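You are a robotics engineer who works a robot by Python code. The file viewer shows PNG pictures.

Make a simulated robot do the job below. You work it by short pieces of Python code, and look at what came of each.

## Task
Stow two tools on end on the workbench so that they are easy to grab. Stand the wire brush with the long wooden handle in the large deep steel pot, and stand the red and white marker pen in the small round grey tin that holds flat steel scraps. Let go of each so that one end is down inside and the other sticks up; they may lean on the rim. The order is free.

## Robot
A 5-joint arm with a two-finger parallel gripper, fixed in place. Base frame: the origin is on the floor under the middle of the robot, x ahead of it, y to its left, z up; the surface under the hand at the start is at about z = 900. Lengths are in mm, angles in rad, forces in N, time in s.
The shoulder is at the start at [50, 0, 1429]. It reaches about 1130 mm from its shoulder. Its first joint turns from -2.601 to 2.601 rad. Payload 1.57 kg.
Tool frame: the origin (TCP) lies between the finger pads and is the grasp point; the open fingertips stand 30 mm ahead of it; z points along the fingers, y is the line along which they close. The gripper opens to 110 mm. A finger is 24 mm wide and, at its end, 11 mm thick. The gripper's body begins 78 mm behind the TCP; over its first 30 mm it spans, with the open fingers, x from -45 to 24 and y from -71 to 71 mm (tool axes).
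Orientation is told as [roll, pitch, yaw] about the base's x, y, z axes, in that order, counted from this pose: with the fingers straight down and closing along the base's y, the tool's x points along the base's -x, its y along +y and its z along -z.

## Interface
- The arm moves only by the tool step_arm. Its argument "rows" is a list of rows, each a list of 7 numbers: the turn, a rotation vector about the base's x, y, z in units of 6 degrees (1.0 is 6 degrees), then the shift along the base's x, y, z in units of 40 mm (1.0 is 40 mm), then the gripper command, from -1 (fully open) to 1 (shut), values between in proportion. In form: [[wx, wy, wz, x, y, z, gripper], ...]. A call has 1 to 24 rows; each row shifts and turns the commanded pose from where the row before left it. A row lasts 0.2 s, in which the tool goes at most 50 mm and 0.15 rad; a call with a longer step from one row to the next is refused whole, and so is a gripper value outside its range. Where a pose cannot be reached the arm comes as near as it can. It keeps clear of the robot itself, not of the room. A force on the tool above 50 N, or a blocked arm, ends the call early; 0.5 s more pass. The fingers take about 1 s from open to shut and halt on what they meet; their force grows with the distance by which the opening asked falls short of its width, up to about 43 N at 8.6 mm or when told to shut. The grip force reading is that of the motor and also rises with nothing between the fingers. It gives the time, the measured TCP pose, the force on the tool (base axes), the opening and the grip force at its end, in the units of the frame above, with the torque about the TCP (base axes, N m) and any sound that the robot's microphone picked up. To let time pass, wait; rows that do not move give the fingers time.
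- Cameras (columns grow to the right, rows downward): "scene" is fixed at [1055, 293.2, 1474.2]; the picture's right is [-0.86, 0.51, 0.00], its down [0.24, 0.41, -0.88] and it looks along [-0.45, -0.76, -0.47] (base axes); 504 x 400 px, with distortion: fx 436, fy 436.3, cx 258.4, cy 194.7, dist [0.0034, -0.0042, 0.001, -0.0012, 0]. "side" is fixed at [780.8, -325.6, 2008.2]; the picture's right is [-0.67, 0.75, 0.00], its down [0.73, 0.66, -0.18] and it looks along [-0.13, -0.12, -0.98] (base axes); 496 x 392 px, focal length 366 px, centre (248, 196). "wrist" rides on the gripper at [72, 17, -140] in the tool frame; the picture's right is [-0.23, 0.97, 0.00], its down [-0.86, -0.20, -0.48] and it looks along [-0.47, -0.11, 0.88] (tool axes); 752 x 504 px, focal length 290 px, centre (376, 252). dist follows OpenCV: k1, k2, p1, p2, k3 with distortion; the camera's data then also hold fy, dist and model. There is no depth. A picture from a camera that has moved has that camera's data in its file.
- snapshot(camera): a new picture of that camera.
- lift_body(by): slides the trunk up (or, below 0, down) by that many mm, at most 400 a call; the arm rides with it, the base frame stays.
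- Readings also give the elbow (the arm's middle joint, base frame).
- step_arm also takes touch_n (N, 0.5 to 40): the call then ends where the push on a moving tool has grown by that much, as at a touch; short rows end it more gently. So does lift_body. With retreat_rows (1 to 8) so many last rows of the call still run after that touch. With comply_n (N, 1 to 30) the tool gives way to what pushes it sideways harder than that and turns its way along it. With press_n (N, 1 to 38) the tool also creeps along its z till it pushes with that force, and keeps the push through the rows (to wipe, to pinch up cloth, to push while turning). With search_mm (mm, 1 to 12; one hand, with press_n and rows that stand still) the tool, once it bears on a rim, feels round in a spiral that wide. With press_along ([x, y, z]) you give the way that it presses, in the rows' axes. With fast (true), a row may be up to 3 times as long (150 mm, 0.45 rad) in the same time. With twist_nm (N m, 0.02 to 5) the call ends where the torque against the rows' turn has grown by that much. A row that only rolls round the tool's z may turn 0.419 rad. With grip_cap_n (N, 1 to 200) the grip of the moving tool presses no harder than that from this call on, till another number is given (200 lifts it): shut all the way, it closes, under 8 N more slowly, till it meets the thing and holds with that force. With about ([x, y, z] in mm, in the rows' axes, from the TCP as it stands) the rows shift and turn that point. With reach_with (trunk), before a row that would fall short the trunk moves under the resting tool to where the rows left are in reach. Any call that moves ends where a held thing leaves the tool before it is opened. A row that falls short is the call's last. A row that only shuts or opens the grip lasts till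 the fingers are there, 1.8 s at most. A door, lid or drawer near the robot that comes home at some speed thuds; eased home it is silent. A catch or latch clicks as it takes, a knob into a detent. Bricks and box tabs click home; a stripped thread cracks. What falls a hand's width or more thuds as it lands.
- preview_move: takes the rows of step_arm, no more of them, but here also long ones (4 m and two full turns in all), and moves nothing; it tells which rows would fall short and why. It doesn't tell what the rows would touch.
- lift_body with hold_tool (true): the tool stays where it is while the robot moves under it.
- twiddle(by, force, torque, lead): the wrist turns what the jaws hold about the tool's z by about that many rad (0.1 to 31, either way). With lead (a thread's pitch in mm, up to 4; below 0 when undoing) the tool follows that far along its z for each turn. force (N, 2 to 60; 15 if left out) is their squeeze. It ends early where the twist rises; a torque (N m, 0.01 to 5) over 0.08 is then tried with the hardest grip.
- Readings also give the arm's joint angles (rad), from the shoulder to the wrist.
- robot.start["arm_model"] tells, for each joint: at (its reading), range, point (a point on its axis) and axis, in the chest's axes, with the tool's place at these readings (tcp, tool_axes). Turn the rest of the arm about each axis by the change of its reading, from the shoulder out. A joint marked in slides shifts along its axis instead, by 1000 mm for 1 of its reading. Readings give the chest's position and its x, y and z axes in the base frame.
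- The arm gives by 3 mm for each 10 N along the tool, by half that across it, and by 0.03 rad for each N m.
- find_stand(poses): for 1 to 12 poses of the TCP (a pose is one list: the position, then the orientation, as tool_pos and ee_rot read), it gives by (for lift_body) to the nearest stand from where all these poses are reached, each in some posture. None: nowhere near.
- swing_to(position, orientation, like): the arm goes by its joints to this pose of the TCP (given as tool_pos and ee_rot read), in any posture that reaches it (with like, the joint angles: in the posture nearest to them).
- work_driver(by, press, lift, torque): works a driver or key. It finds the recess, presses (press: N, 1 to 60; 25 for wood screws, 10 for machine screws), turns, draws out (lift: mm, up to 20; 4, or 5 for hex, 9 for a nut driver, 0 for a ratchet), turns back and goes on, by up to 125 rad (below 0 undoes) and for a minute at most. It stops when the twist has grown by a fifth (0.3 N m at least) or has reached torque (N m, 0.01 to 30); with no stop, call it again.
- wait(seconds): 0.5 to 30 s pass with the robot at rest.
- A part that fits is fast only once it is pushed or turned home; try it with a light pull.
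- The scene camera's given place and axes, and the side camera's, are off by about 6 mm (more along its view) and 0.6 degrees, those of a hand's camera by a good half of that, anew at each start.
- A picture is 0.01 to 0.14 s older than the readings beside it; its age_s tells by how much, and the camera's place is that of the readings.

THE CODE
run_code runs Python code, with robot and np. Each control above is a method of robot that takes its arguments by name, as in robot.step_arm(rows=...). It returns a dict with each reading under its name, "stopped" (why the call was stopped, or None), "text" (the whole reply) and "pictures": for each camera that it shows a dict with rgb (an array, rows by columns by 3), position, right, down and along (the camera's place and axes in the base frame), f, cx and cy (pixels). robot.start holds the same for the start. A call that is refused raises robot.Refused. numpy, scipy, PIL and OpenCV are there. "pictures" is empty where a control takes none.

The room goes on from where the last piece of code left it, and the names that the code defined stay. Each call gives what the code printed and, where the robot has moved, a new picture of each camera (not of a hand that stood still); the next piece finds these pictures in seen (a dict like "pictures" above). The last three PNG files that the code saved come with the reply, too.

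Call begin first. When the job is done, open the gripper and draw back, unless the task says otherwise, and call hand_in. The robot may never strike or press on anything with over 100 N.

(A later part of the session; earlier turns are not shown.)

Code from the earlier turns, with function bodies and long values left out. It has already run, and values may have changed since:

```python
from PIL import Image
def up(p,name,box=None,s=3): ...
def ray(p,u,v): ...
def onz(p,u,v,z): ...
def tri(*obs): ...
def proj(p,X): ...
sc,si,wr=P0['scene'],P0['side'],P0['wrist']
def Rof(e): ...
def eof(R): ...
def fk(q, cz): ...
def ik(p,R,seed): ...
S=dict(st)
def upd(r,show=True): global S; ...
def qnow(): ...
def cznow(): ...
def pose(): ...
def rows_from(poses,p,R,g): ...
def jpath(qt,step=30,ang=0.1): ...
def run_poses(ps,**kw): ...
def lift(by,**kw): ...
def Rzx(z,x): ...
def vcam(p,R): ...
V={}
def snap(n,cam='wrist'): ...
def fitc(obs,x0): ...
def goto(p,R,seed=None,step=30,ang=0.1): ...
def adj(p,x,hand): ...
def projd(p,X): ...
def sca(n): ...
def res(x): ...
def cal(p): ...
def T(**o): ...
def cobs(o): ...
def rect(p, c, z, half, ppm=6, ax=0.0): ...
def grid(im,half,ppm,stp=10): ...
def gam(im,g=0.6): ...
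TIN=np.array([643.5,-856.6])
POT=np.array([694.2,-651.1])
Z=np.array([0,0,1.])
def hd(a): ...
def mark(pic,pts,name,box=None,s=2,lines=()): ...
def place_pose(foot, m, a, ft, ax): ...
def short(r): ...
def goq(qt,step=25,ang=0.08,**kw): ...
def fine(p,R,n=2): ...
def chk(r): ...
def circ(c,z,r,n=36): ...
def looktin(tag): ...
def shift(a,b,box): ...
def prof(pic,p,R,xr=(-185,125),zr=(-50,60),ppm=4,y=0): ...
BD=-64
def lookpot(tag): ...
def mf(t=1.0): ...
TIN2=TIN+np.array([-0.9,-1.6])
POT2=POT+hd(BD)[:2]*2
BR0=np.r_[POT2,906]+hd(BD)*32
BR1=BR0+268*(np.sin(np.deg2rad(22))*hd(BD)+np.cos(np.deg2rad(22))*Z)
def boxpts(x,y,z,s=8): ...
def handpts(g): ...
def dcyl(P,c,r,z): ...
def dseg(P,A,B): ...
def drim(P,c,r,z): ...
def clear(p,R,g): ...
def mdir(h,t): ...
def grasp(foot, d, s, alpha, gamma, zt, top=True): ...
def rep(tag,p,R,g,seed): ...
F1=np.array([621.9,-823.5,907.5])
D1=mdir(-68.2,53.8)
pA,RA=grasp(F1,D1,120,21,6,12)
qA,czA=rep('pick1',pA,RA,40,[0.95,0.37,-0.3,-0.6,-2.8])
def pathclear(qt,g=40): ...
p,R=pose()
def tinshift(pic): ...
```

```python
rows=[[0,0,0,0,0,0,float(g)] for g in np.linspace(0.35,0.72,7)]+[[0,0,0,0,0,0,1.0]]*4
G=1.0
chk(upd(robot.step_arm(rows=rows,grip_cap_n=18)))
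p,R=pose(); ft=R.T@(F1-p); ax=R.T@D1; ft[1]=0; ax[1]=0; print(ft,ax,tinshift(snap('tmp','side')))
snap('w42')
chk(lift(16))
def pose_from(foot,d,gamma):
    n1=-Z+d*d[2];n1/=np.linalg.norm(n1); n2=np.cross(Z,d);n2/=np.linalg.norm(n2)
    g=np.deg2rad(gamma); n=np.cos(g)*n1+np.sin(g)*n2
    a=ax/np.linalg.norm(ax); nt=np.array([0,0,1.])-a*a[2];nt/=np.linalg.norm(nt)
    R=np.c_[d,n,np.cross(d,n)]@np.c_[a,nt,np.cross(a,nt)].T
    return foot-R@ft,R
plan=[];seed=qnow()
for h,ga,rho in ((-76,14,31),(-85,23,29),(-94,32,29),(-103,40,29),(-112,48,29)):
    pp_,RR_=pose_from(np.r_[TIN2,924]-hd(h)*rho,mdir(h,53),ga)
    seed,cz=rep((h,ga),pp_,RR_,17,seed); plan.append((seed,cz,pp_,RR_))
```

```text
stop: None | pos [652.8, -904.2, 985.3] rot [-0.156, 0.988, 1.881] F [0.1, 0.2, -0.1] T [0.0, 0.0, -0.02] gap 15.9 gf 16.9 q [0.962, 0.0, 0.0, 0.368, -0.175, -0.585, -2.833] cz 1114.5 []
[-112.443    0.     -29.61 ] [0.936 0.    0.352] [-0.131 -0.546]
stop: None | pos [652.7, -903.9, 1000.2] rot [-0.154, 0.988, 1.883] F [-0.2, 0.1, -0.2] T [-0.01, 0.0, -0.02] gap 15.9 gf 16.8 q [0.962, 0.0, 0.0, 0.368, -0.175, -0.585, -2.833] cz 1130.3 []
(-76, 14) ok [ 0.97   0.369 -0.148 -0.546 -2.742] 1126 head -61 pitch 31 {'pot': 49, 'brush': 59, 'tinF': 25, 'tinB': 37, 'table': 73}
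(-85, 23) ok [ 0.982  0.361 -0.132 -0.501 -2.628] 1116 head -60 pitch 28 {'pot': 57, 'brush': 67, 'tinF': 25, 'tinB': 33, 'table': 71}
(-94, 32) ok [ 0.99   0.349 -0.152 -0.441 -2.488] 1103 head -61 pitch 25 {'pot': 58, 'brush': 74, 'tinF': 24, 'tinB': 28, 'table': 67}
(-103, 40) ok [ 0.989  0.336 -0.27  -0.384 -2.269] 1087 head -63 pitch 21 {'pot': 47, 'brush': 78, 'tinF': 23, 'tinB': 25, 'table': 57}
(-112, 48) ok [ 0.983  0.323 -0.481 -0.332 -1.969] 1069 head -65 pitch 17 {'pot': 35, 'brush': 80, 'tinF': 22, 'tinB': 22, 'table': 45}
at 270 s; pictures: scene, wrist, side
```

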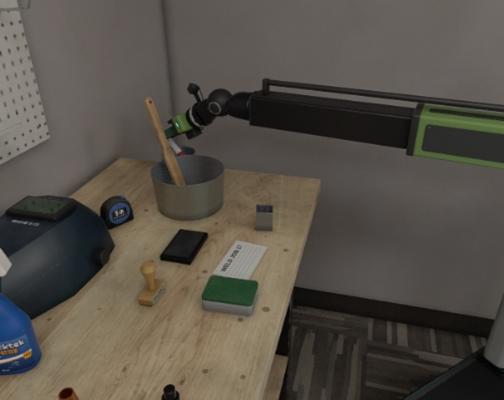

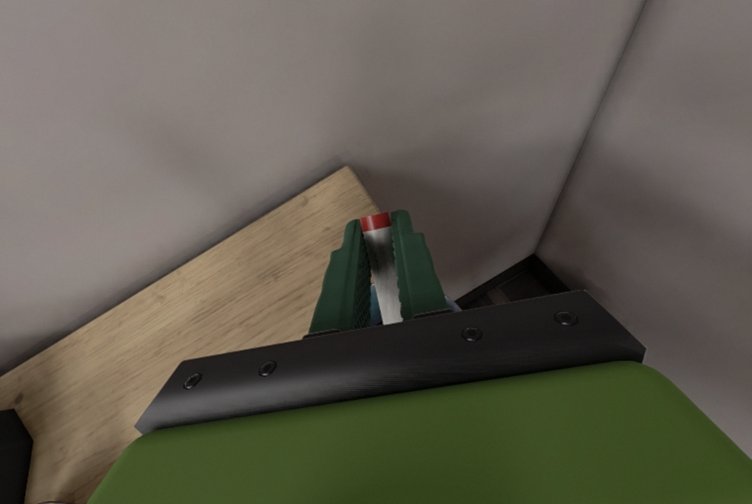

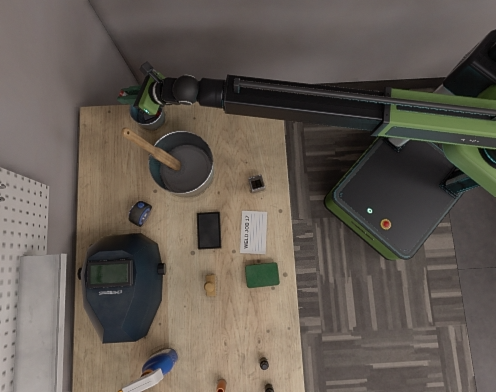

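```python
for q,cz,pp_,RR_ in plan:
    chk(goq(q,step=6,ang=0.04,touch_n=4)); chk(lift(cz-cznow()))
    p,R=pose(); print('   foot',p+R@ft-np.r_[TIN2,0],R@ax)
def looktin2(tag,pts=()):
    pts=list(pts)
    a=mark(snap('s'+tag,'scene'),pts,None,box=(140,100,230,180),s=10)
    b=gam(mark(snap('i'+tag,'side'),pts,None,box=(105,60,195,140),s=10),0.75)
    Image.fromarray(np.hstack([a,b])).save('b.png')
    mark(snap('w'+tag),pts,'a.png',box=(260,130,520,350),s=4); print('tin shift',tinshift(V['i'+tag]))
p,R=pose(); looktin2('43',[p+R@ft,p+R@(ft+ax*136)]+circ(TIN2,961.4,49.5,24))
```

```text
stop: None | pos [652.6, -911.5, 1007.9] rot [-0.361, 0.989, 1.665] F [0.1, -0.3, -0.1] T [0.0, -0.02, 0.02] gap 15.9 gf 16.5 q [0.972, 0.0, 0.0, 0.368, -0.134, -0.545, -2.756] cz 1130.1 []
stop: None | pos [651.4, -912.1, 1004.0] rot [-0.364, 0.991, 1.663] F [1.2, 0.1, 0.4] T [-0.03, 0.0, 0.02] gap 15.9 gf 16.4 q [0.972, 0.0, 0.0, 0.368, -0.134, -0.543, -2.756] cz 1125.1 []
   foot [ -9.5    29.519 925.092] [ 0.197 -0.773  0.603]
stop: None | pos [642.9, -915.9, 1011.4] rot [-0.577, 0.963, 1.417] F [-0.6, 0.1, 1.1] T [0.0, 0.03, -0.01] gap 15.9 gf 16.5 q [0.981, 0.0, 0.0, 0.363, -0.134, -0.503, -2.627] cz 1125.1 []
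stop: None | pos [642.3, -916.5, 1003.2] rot [-0.585, 0.967, 1.41] F [-0.3, -0.1, -0.4] T [0.01, 0.0, -0.02] gap 15.9 gf 16.3 q [0.981, 0.0, 0.0, 0.363, -0.136, -0.497, -2.623] cz 1115.5 []
   foot [ -2.965  27.395 924.655] [ 0.068 -0.794  0.604]
stop: None | pos [631.5, -914.3, 1015.0] rot [-0.773, 0.927, 1.19] F [0.2, 0.0, 0.0] T [-0.02, -0.02, 0.01] gap 15.9 gf 16.3 q [0.99, 0.0, 0.0, 0.349, -0.162, -0.45, -2.478] cz 1117.3 []
stop: None | pos [630.7, -914.8, 998.8] rot [-0.778, 0.928, 1.185] F [0.2, 0.2, -0.3] T [-0.01, -0.04, 0.02] gap 15.9 gf 16.3 q [0.99, 0.0, 0.0, 0.349, -0.162, -0.449, -2.478] cz 1099.9 []
   foot [  0.562  29.309 921.441] [-0.058 -0.799  0.599]
stop: None | pos [622.5, -912.5, 1015.4] rot [-0.951, 0.896, 0.981] F [0.1, -0.1, 0.4] T [0.02, 0.0, 0.03] gap 15.9 gf 16.8 q [0.988, 0.0, 0.0, 0.337, -0.278, -0.386, -2.267] cz 1100.1 []
stop: None | pos [622.2, -910.8, 1002.5] rot [-0.945, 0.896, 0.987] F [-0.1, -0.2, -0.4] T [-0.02, 0.02, -0.01] gap 15.9 gf 16.5 q [0.988, 0.0, 0.0, 0.337, -0.274, -0.389, -2.271] cz 1090.0 []
   foot [  5.761  30.54  925.536] [-0.173 -0.779  0.602]
stop: None | pos [611.9, -906.5, 1021.3] rot [-1.128, 0.85, 0.777] F [0.0, 0.3, -0.5] T [0.02, -0.01, -0.02] gap 15.9 gf 16.5 q [0.984, 0.0, 0.0, 0.321, -0.473, -0.323, -1.976] cz 1088.3 []
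stop: None | pos [612.2, -907.6, 1002.3] rot [-1.122, 0.849, 0.781] F [-0.5, -0.1, -0.6] T [-0.02, -0.03, -0.02] gap 15.9 gf 16.1 q [0.984, 0.0, 0.0, 0.321, -0.464, -0.326, -1.983] cz 1070.3 []
   foot [ 10.433  28.638 926.387] [-0.298 -0.741  0.602]
tin shift [-0.224 -0.563]
at 282 s; pictures: scene, wrist, side, b.png, a.png
```

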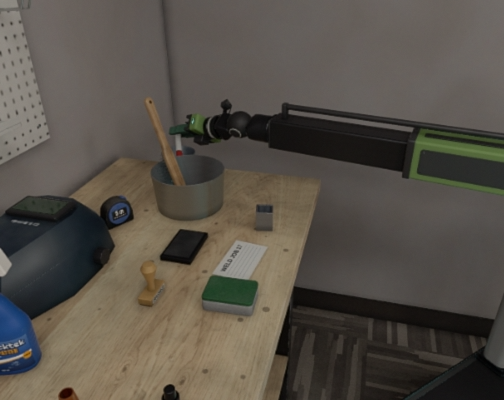

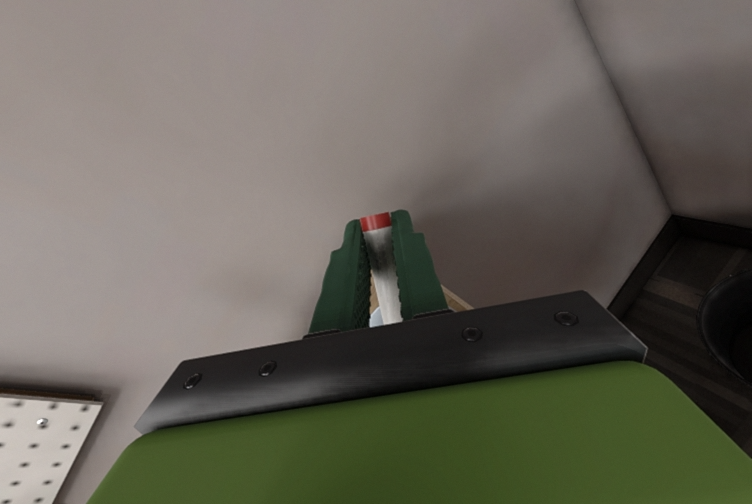

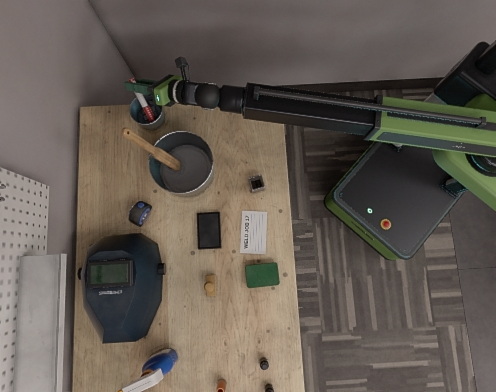

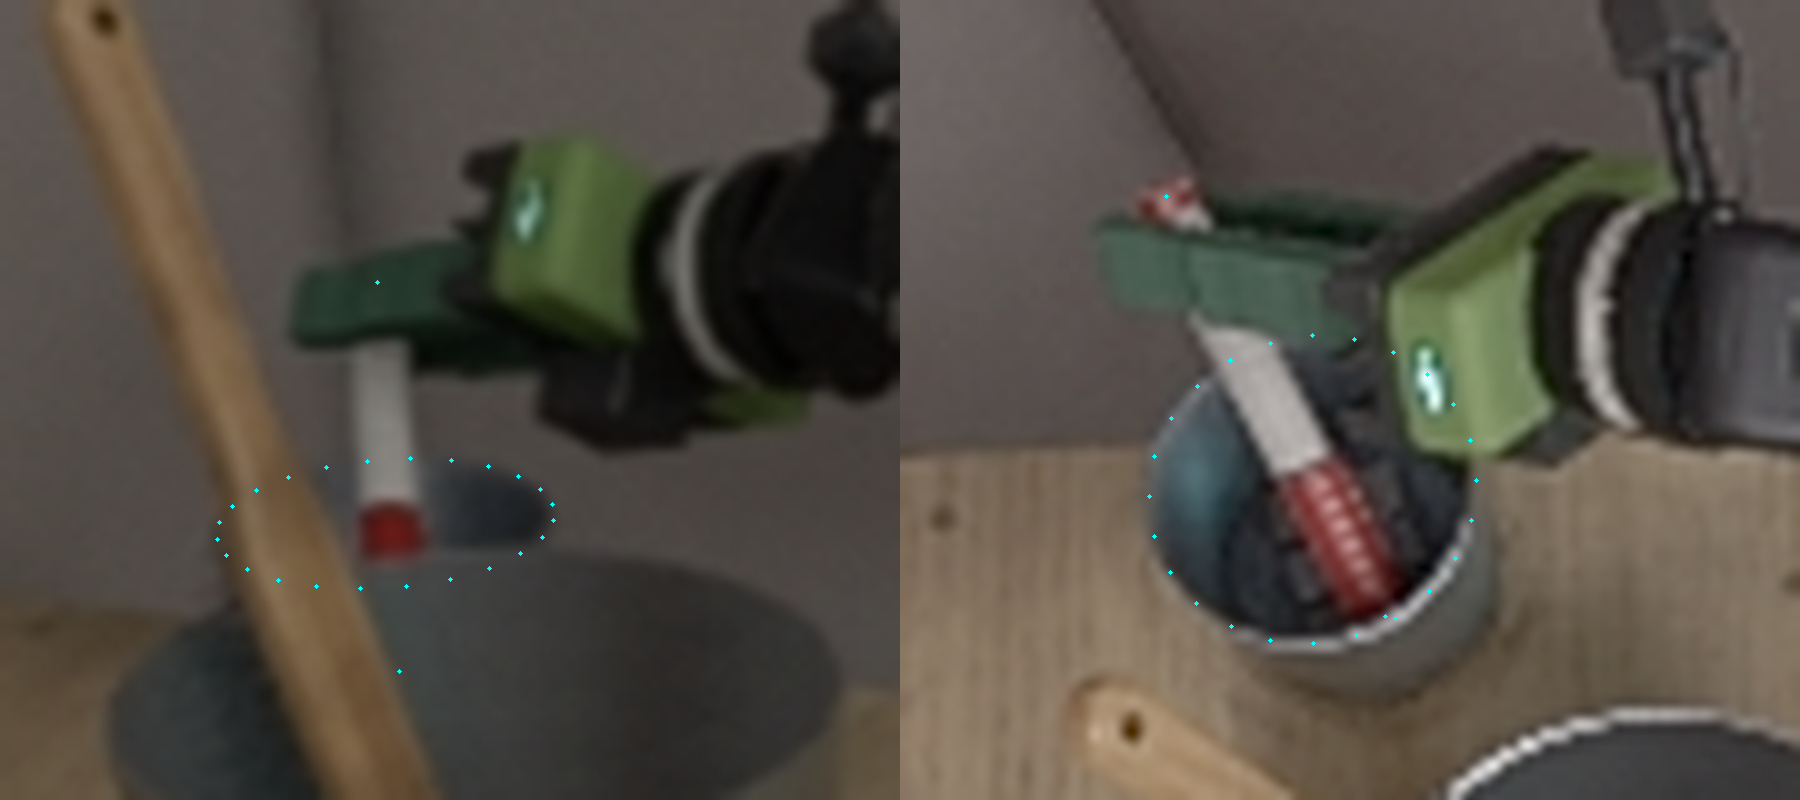

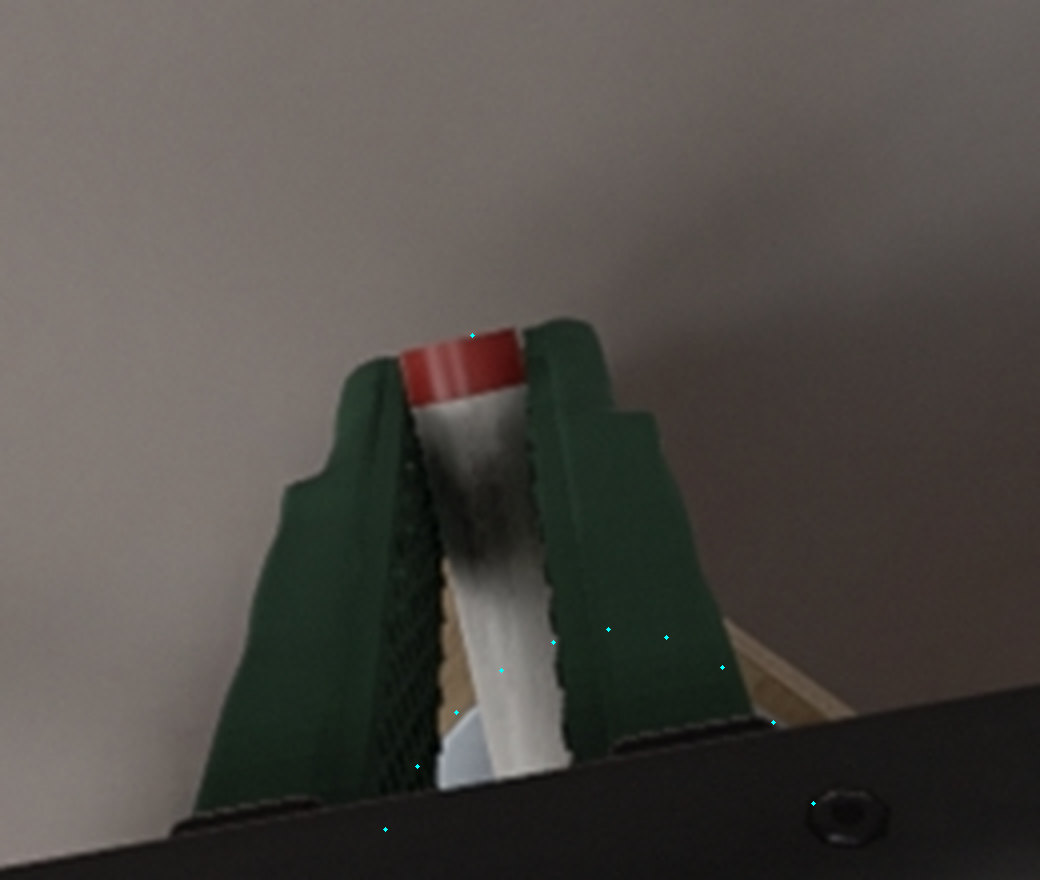

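```python
p,R=pose(); f=p+R@ft; tgt=np.r_[TIN2,0]-hd(-112)*36; d=tgt-f; d[2]=0
chk(upd(robot.step_arm(rows=[[0,0,0,float(d[0]/80),float(d[1]/80),0,G]]*2)))
p,R=pose(); print(clear(p-Z*((p+R@ft)[2]-912),R,32))
r=lift(912-(p+R@ft)[2],touch_n=2.0)
p,R=pose(); print('foot',p+R@ft-np.r_[TIN2,0])
G=0.42
upd(robot.step_arm(rows=[[0,0,0,0,0,0,float(g)] for g in (0.74,0.74,0.66,0.66,0.58,0.58,0.5,0.5,0.42,0.42)]))
upd(robot.wait(seconds=1))
looktin2('44',[p+R@ft,p+R@(ft+ax*136)]+circ(TIN2,961.4,49.5,24))
```

```text
stop: None | pos [615.3, -902.0, 1001.2] rot [-1.127, 0.849, 0.778] F [-0.3, 0.9, 0.5] T [-0.01, -0.04, 0.0] gap 15.9 gf 16.5 q [0.979, 0.0, 0.0, 0.318, -0.485, -0.326, -1.963] cz 1068.7 []
{'pot': 28, 'brush': 75, 'tinF': 8, 'tinB': 16, 'table': 33}
stop: the force on the tool changed by as much as was asked; the commanded pose is now the measured one | pos [613.7, -901.9, 988.0] rot [-1.125, 0.844, 0.781] F [-0.8, 0.2, 3.3] T [0.14, -0.08, -0.02] gap 15.9 gf 16.3 q [0.979, 0.0, 0.0, 0.318, -0.476, -0.328, -1.967] cz 1056.4 []
foot [ 12.132  34.59  912.454]
stop: None | pos [614.7, -902.3, 989.6] rot [-1.13, 0.849, 0.777] F [0.9, 0.8, 0.7] T [0.02, 0.01, 0.03] gap 31.8 gf 0.0 q [0.979, 0.0, 0.0, 0.318, -0.487, -0.325, -1.96] cz 1056.3 []
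stop: None | pos [614.7, -902.3, 989.6] rot [-1.13, 0.849, 0.777] F [-0.4, -0.2, -0.1] T [-0.02, 0.0, -0.01] gap 31.8 gf 0.1 q [0.979, 0.0, 0.0, 0.318, -0.487, -0.325, -1.958] cz 1056.3 []
tin shift [-0.154 -0.528]
at 287 s; pictures: scene, wrist, side, b.png, a.png
```

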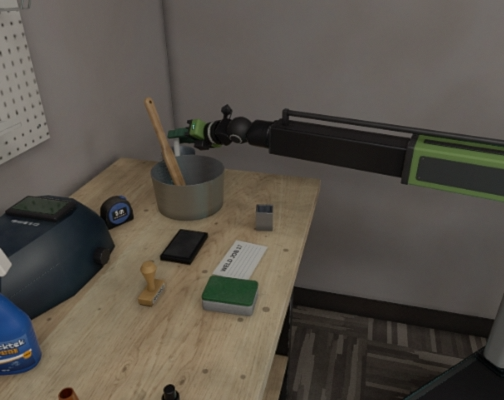

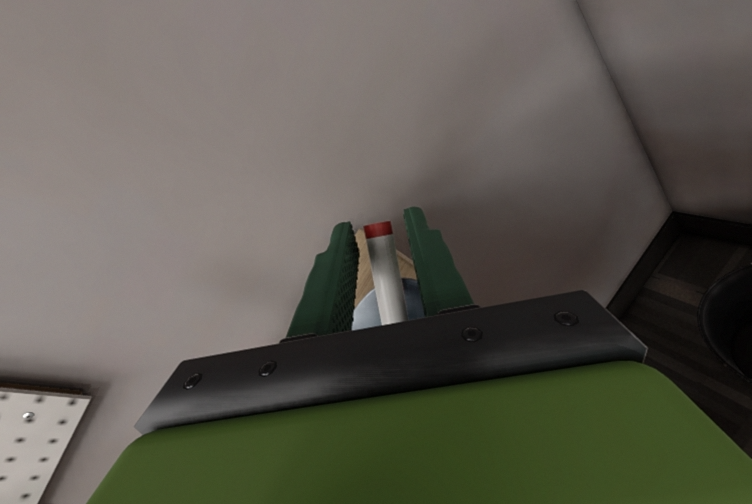

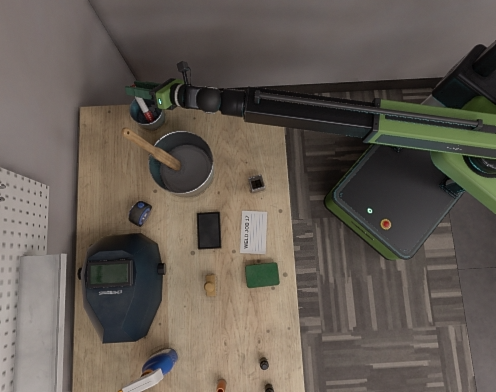

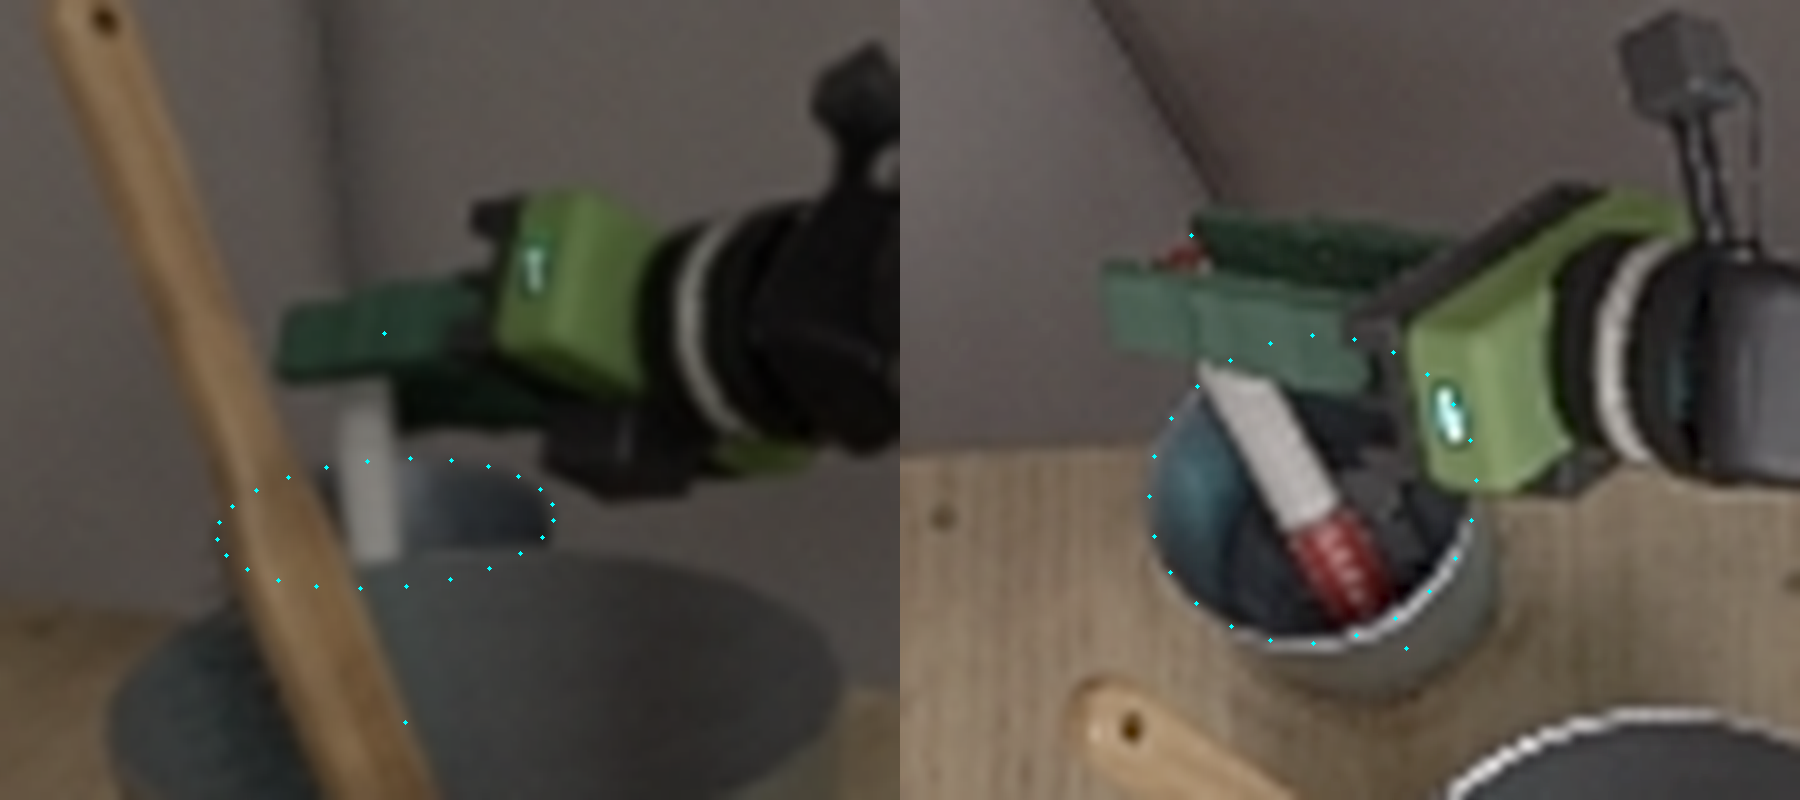

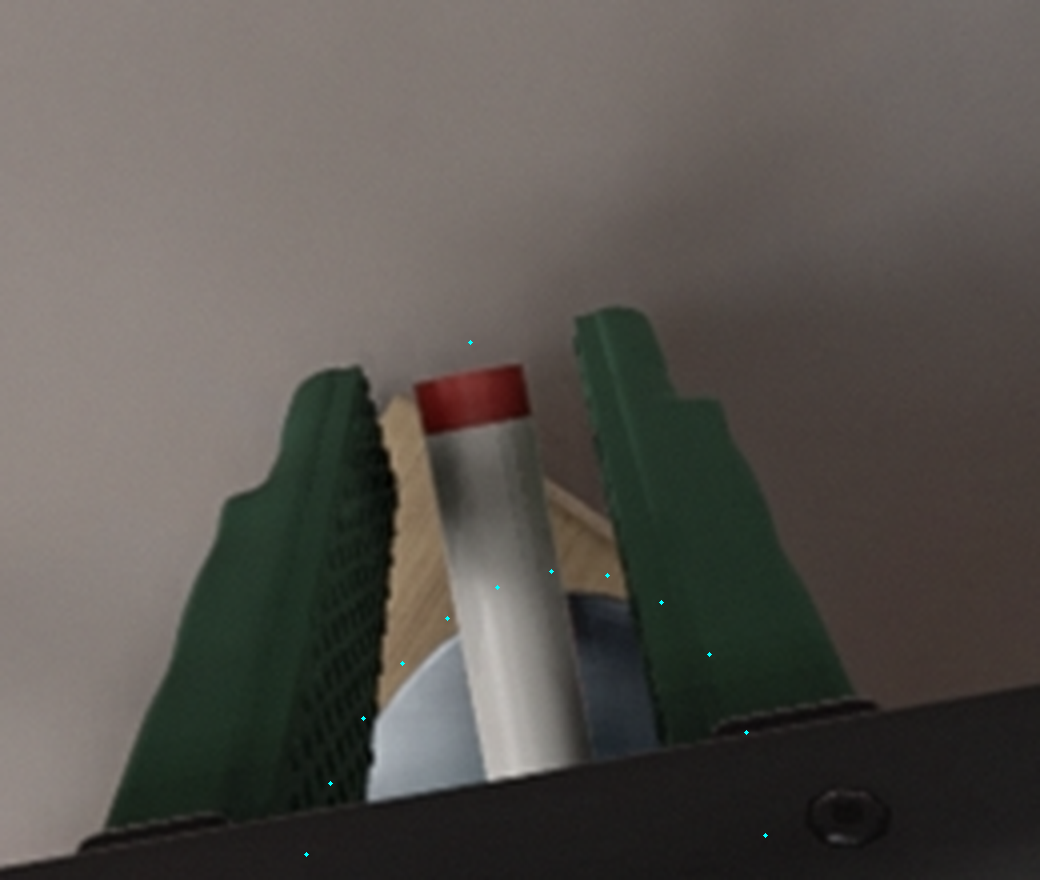

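```python
for i in range(6):
    d=hd(-112)*5.5
    upd(robot.step_arm(rows=[[0,0,0,float(d[0]/40),float(d[1]/40),0,G]]),show=False)
    upd(robot.lift_body(by=4.5),show=False)
print(S['tool_pos'])
lift(1290-cznow())
G=0.27
for qt in ([1.08,0.22,0,-0.7,-1.6],[1.08,0.24,0,-1.05,0.0],[1.0,0.37,0,-1.05,0.0]):
    c=pathclear(qt); print(c); assert min(c.values())>35
    r=goq(qt,step=25,ang=0.1); assert not r['stopped']
snap('w45');snap('s45','scene');snap('i45','side')
up(V['w45'],'a.png',(300,0,520,240),4)
a=mark(V['s45'],[],None,box=(140,110,220,180),s=10);b=mark(V['i45'],[],None,box=(105,70,185,140),s=10)
Image.fromarray(np.hstack([a,gam(b)])).save('b.png')
```

```text
[602.2, -933.4, 1016.9]
stop: None | pos [602.3, -933.3, 1221.5] rot [-1.123, 0.849, 0.778] F [-0.1, -0.4, -0.2] T [-0.02, -0.05, 0.01] gap 31.8 gf 0.0 q [1.011, 0.0, 0.0, 0.339, -0.396, -0.314, -2.054] cz 1288.6 []
{'pot': 186, 'brush': 143, 'tinF': 165, 'tinB': 205, 'table': 191}
stop: None | pos [483.5, -811.5, 1135.2] rot [-0.874, 0.023, 0.512] F [-0.3, 0.2, -0.1] T [0.01, -0.01, -0.01] gap 39.6 gf 0.1 q [1.079, 0.0, 0.0, 0.218, -0.002, -0.696, -1.6] cz 1288.4 []
{'pot': 146, 'brush': 206, 'tinF': 148, 'tinB': 238, 'table': 149}
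stop: None | pos [464.6, -775.3, 1082.9] rot [0.001, -0.52, -1.083] F [0.2, -0.3, -0.5] T [-0.03, 0.02, -0.02] gap 39.6 gf 0.1 q [1.08, 0.0, 0.0, 0.241, 0.002, -1.051, 0.0] cz 1288.4 []
{'pot': 115, 'brush': 87, 'tinF': 88, 'tinB': 180, 'table': 148}
stop: None | pos [594.4, -847.0, 1081.5] rot [-0.001, -0.518, -1.003] F [-0.3, 0.6, 0.1] T [-0.03, -0.01, 0.01] gap 39.6 gf 0.1 q [0.998, 0.0, 0.0, 0.37, -0.005, -1.052, 0.005] cz 1288.3 []
at 308 s; pictures: scene, wrist, side, a.png, b.png
```

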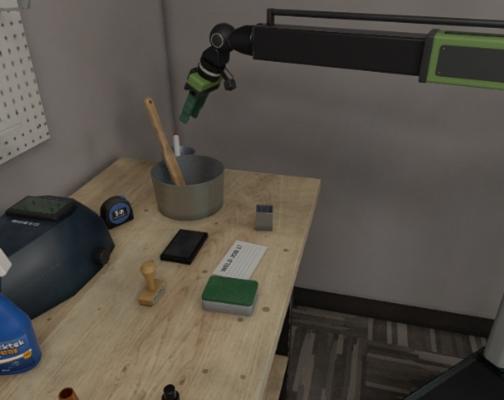

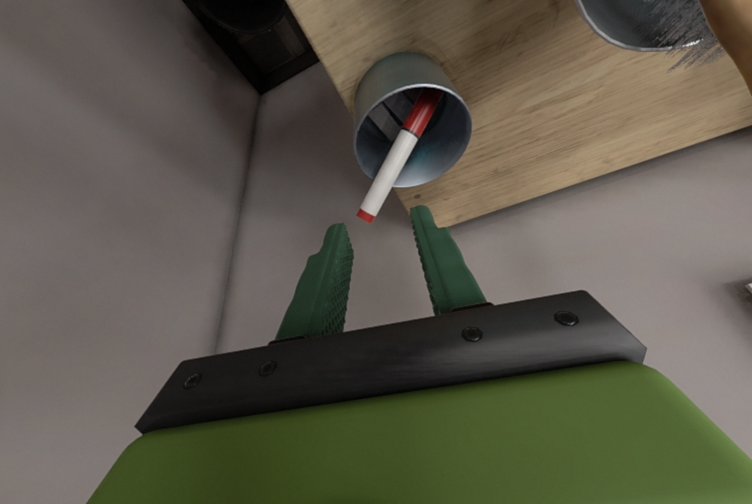

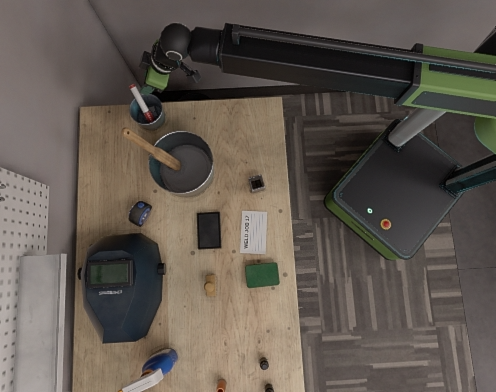

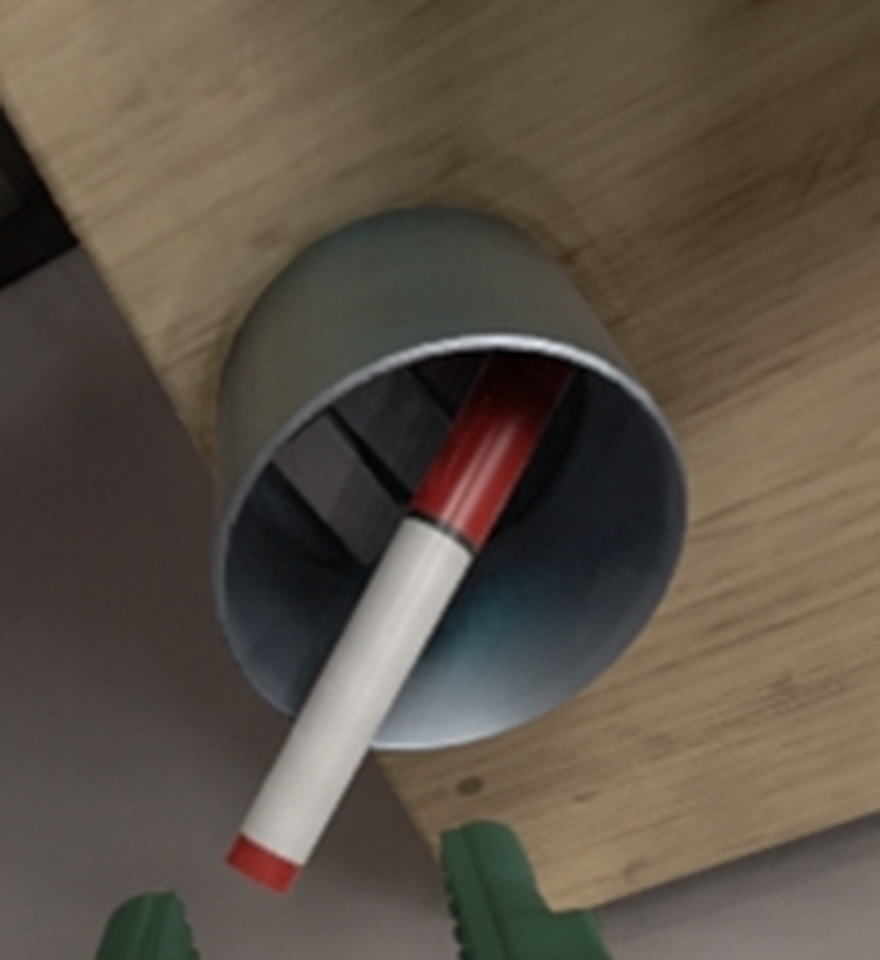

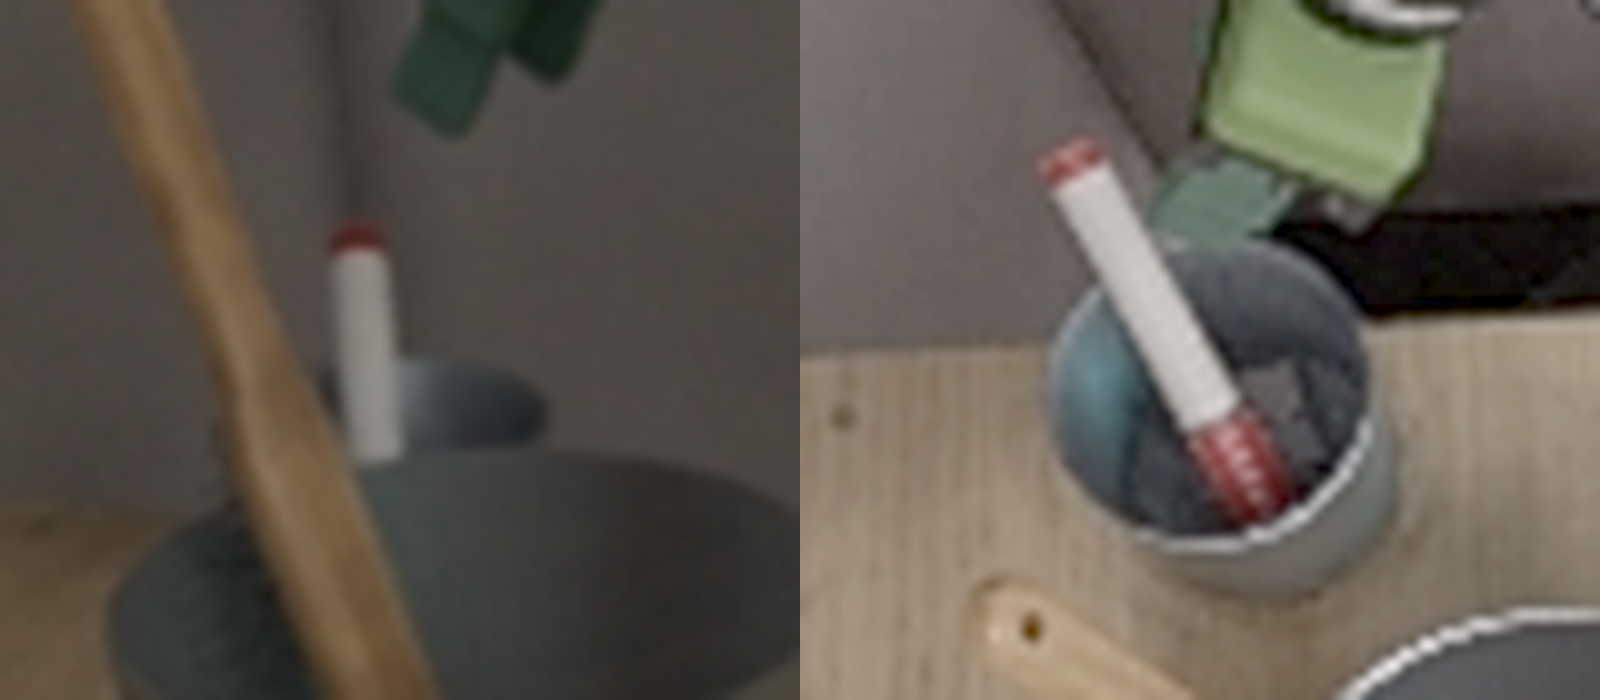

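```python
c45,cs,ci=cal(V['w45']),cal(V['s45']),cal(V['i45'])
A,e=tri((c45,300+272/4,849/4),(cs,140+36.0,110+25.8),(ci,105+28.3,70+18.0),(cal(V['w44']),260+480/4,130+425/4)); print('tail ring',A,e)
B,e=tri((c45,300+445/4,530/4),(ci,105+42.0,70+42.2)); print('cap ring',B,e)
o,dd=ray(c45,300+445/4,530/4); ts=np.linspace(150,330,1800); P=o+ts[:,None]*dd
k=np.argmin(np.abs(np.linalg.norm(P-A,axis=1)-79)+1000*(P[:,2]>A[2])); print('by length',P[k])
B=(B+P[k])/2
D2=(A-B)/np.linalg.norm(A-B); F2=A-D2*128; print(np.linalg.norm(A-B),'tilt',np.degrees(np.arccos(D2[2])),'heading',np.degrees(np.arctan2(D2[1],D2[0])),'foot',F2-np.r_[TIN2,0])
for s,al,ga,zt in((118,0,50,12),(118,-3,50,12),(118,-5,55,12),(116,-5,55,14),(118,0,60,12),(118,-5,45,14)):
    p_,R_=grasp(F2,D2,s,al,ga,zt,False); rep(('pick2',s,al,ga,zt),p_,R_,36,[1.1,0.36,0.9,-0.8,0])
    ft_=R_.T@(F2-p_); ax_=R_.T@D2
    pz,Rz=place_pose(np.r_[TIN2,904]+hd(-30)*29,mdir(-30,10),-38,ft_,ax_); rep('      stand',pz,Rz,36,[1.1,0.36,0.9,-0.4,-0.9])
Image.fromarray(np.hstack([grid(gam(rect(cal(V[n]),TIN2,908,60,6),0.5),60,6) for n in('w45','w21')])).save('a.png')
```

```text
tail ring [ 623.491 -921.315  986.405] [1.9, 2.0, 1.4, 3.2]
cap ring [ 646.317 -859.62   942.001] [1.0, 1.0]
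by length [ 647.335 -861.863  940.164]
79.16969243575704 tilt 55.07678237102433 heading -111.068694220071 foot [ 18.619  34.819 913.128]
('pick2', 118, 0, 50, 12) ok [ 1.055  0.352  0.365 -0.599  0.398] 1113 head -47 pitch 32 {'pot': 35, 'brush': 98, 'tinF': 7, 'tinB': 49, 'table': 45}
      stand ok [ 1.027  0.333  1.11  -0.397 -1.167] 1064 head -38 pitch 10 {'pot': 29, 'brush': 60, 'tinF': 46, 'tinB': 50, 'table': 38}
('pick2', 118, -3, 50, 12) ok [ 1.064  0.359  0.41  -0.652  0.357] 1120 head -44 pitch 34 {'pot': 44, 'brush': 105, 'tinF': 7, 'tinB': 52, 'table': 45}
      stand ok [ 1.025  0.336  0.99  -0.419 -1.056] 1076 head -38 pitch 13 {'pot': 32, 'brush': 58, 'tinF': 45, 'tinB': 54, 'table': 46}
('pick2', 118, -5, 55, 12) ok [ 1.088  0.361  0.589 -0.673  0.196] 1111 head -38 pitch 31 {'pot': 53, 'brush': 120, 'tinF': 7, 'tinB': 53, 'table': 45}
      stand ok [ 1.024  0.338  0.917 -0.436 -0.989] 1085 head -38 pitch 15 {'pot': 34, 'brush': 57, 'tinF': 45, 'tinB': 56, 'table': 52}
('pick2', 116, -5, 55, 14) ok [ 1.088  0.358  0.589 -0.673  0.197] 1111 head -38 pitch 31 {'pot': 52, 'brush': 120, 'tinF': 5, 'tinB': 53, 'table': 44}
      stand ok [ 1.025  0.335  0.919 -0.437 -0.991] 1083 head -38 pitch 15 {'pot': 33, 'brush': 58, 'tinF': 43, 'tinB': 56, 'table': 50}
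('pick2', 118, 0, 60, 12) ok [ 1.091  0.346  0.719 -0.576  0.085] 1084 head -39 pitch 24 {'pot': 46, 'brush': 119, 'tinF': 7, 'tinB': 45, 'table': 45}
      stand ok [ 1.027  0.333  1.11  -0.397 -1.167] 1064 head -38 pitch 10 {'pot': 29, 'brush': 60, 'tinF': 46, 'tinB': 50, 'table': 38}
('pick2', 118, -5, 45, 14) ok [ 1.052  0.368  0.292 -0.714  0.462] 1139 head -46 pitch 39 {'pot': 49, 'brush': 99, 'tinF': 7, 'tinB': 58, 'table': 47}
      stand ok [ 1.025  0.336  0.918 -0.437 -0.991] 1085 head -38 pitch 15 {'pot': 34, 'brush': 58, 'tinF': 45, 'tinB': 58, 'table': 52}
at 308 s; pictures: a.png
```

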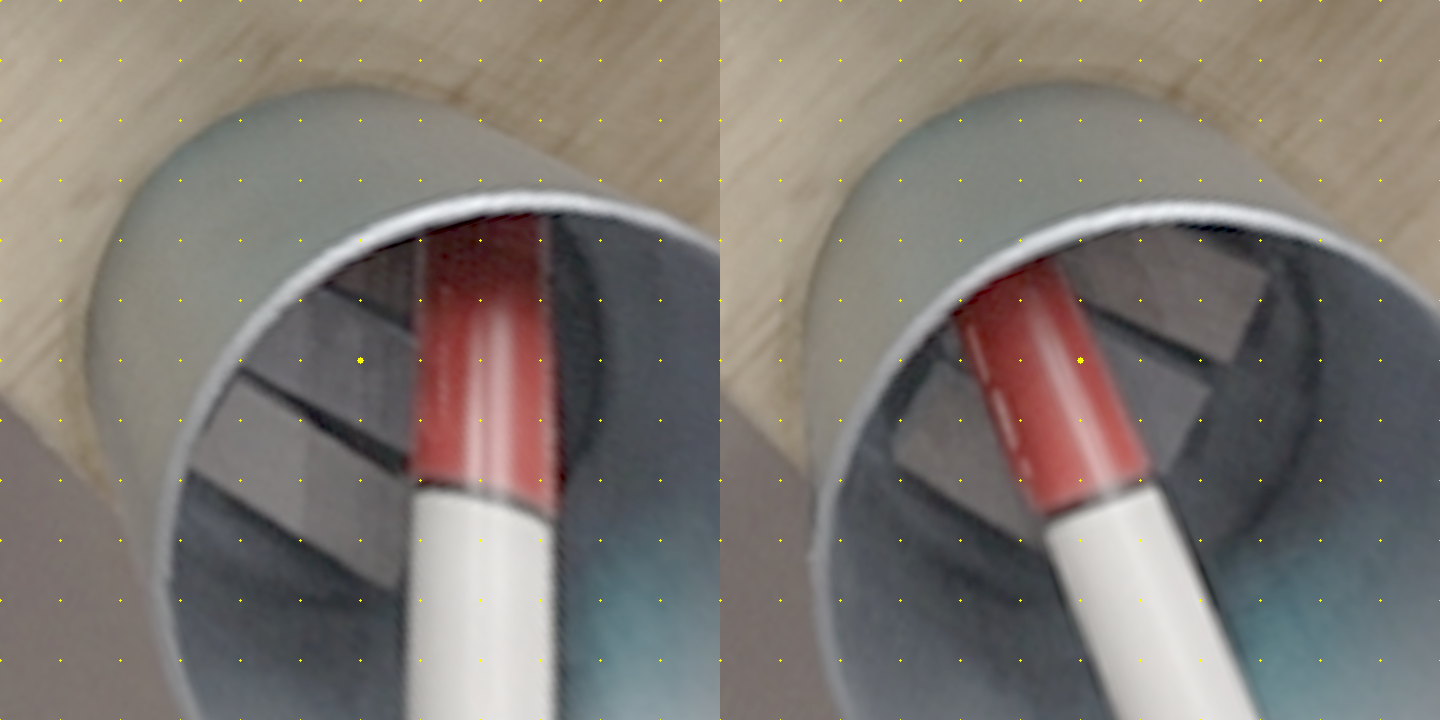

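```python
pC,RC=grasp(F2,D2,118,-4,55,12,False); qC,czC=rep('pick2',pC,RC,40,[1.1,0.36,0.6,-0.7,0.2])
pC0=pC-RC[:,2]*45; qC0,czC0=rep('pre',pC0,RC,40,qC)
c=pathclear(qC0); print(c); assert min(c.values())>35
r=goq(qC0,step=20,ang=0.08); assert not r['stopped']
fine(pC0,RC)
r=lift(pC0[2]-S['tool_pos'][2],touch_n=3)
p,R=pose(); print(R.T@(F2+D2*118-p),R.T@D2)
looktin2('46',[F2+D2*136,F2+D2*128,F2+D2*49]+circ(TIN2,961.4,49.5,24))
mark(V['w46'],[F2+D2*136,F2+D2*128,F2+D2*49]+circ(TIN2,961.4,49.5,24),'a.png',box=(240,40,520,320),s=4,lines=[(F2,F2+D2*136)]);
```

```text
pick2 ok [ 1.085  0.358  0.581 -0.654  0.204] 1108 head -39 pitch 31 {'pot': 50, 'brush': 117, 'tinF': 8, 'tinB': 51, 'table': 43}
pre ok [ 1.103  0.323  0.6   -0.664  0.18 ] 1131 head -39 pitch 31 {'pot': 72, 'brush': 139, 'tinF': 15, 'tinB': 92, 'table': 66}
{'pot': 118, 'brush': 93, 'tinF': 92, 'tinB': 184, 'table': 152}
stop: None | pos [586.7, -883.9, 1167.6] rot [0.928, -0.568, -1.875] F [-0.4, 0.1, -0.4] T [0.01, -0.01, 0.02] gap 39.6 gf 0.0 q [1.105, 0.0, 0.0, 0.323, 0.604, -0.663, 0.178] cz 1288.1 []
stop: None | pos [588.9, -882.4, 1166.1] rot [0.917, -0.573, -1.869] F [-0.1, -0.5, -0.2] T [0.0, 0.0, 0.01] gap 39.6 gf 0.0 q [1.101, 0.0, 0.0, 0.323, 0.588, -0.661, 0.185] cz 1288.1 []
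stop: None | pos [588.3, -882.2, 1009.9] rot [0.911, -0.573, -1.864] F [0.5, 0.0, 0.4] T [0.0, 0.04, -0.04] gap 39.6 gf 0.1 q [1.101, 0.0, 0.0, 0.323, 0.581, -0.667, 0.19] cz 1134.1 []
[-0.206  0.373 57.429] [-0.997 -0.008 -0.071]
tin shift [-0.185 -0.513]
at 322 s; pictures: scene, wrist, side, b.png, a.png
```

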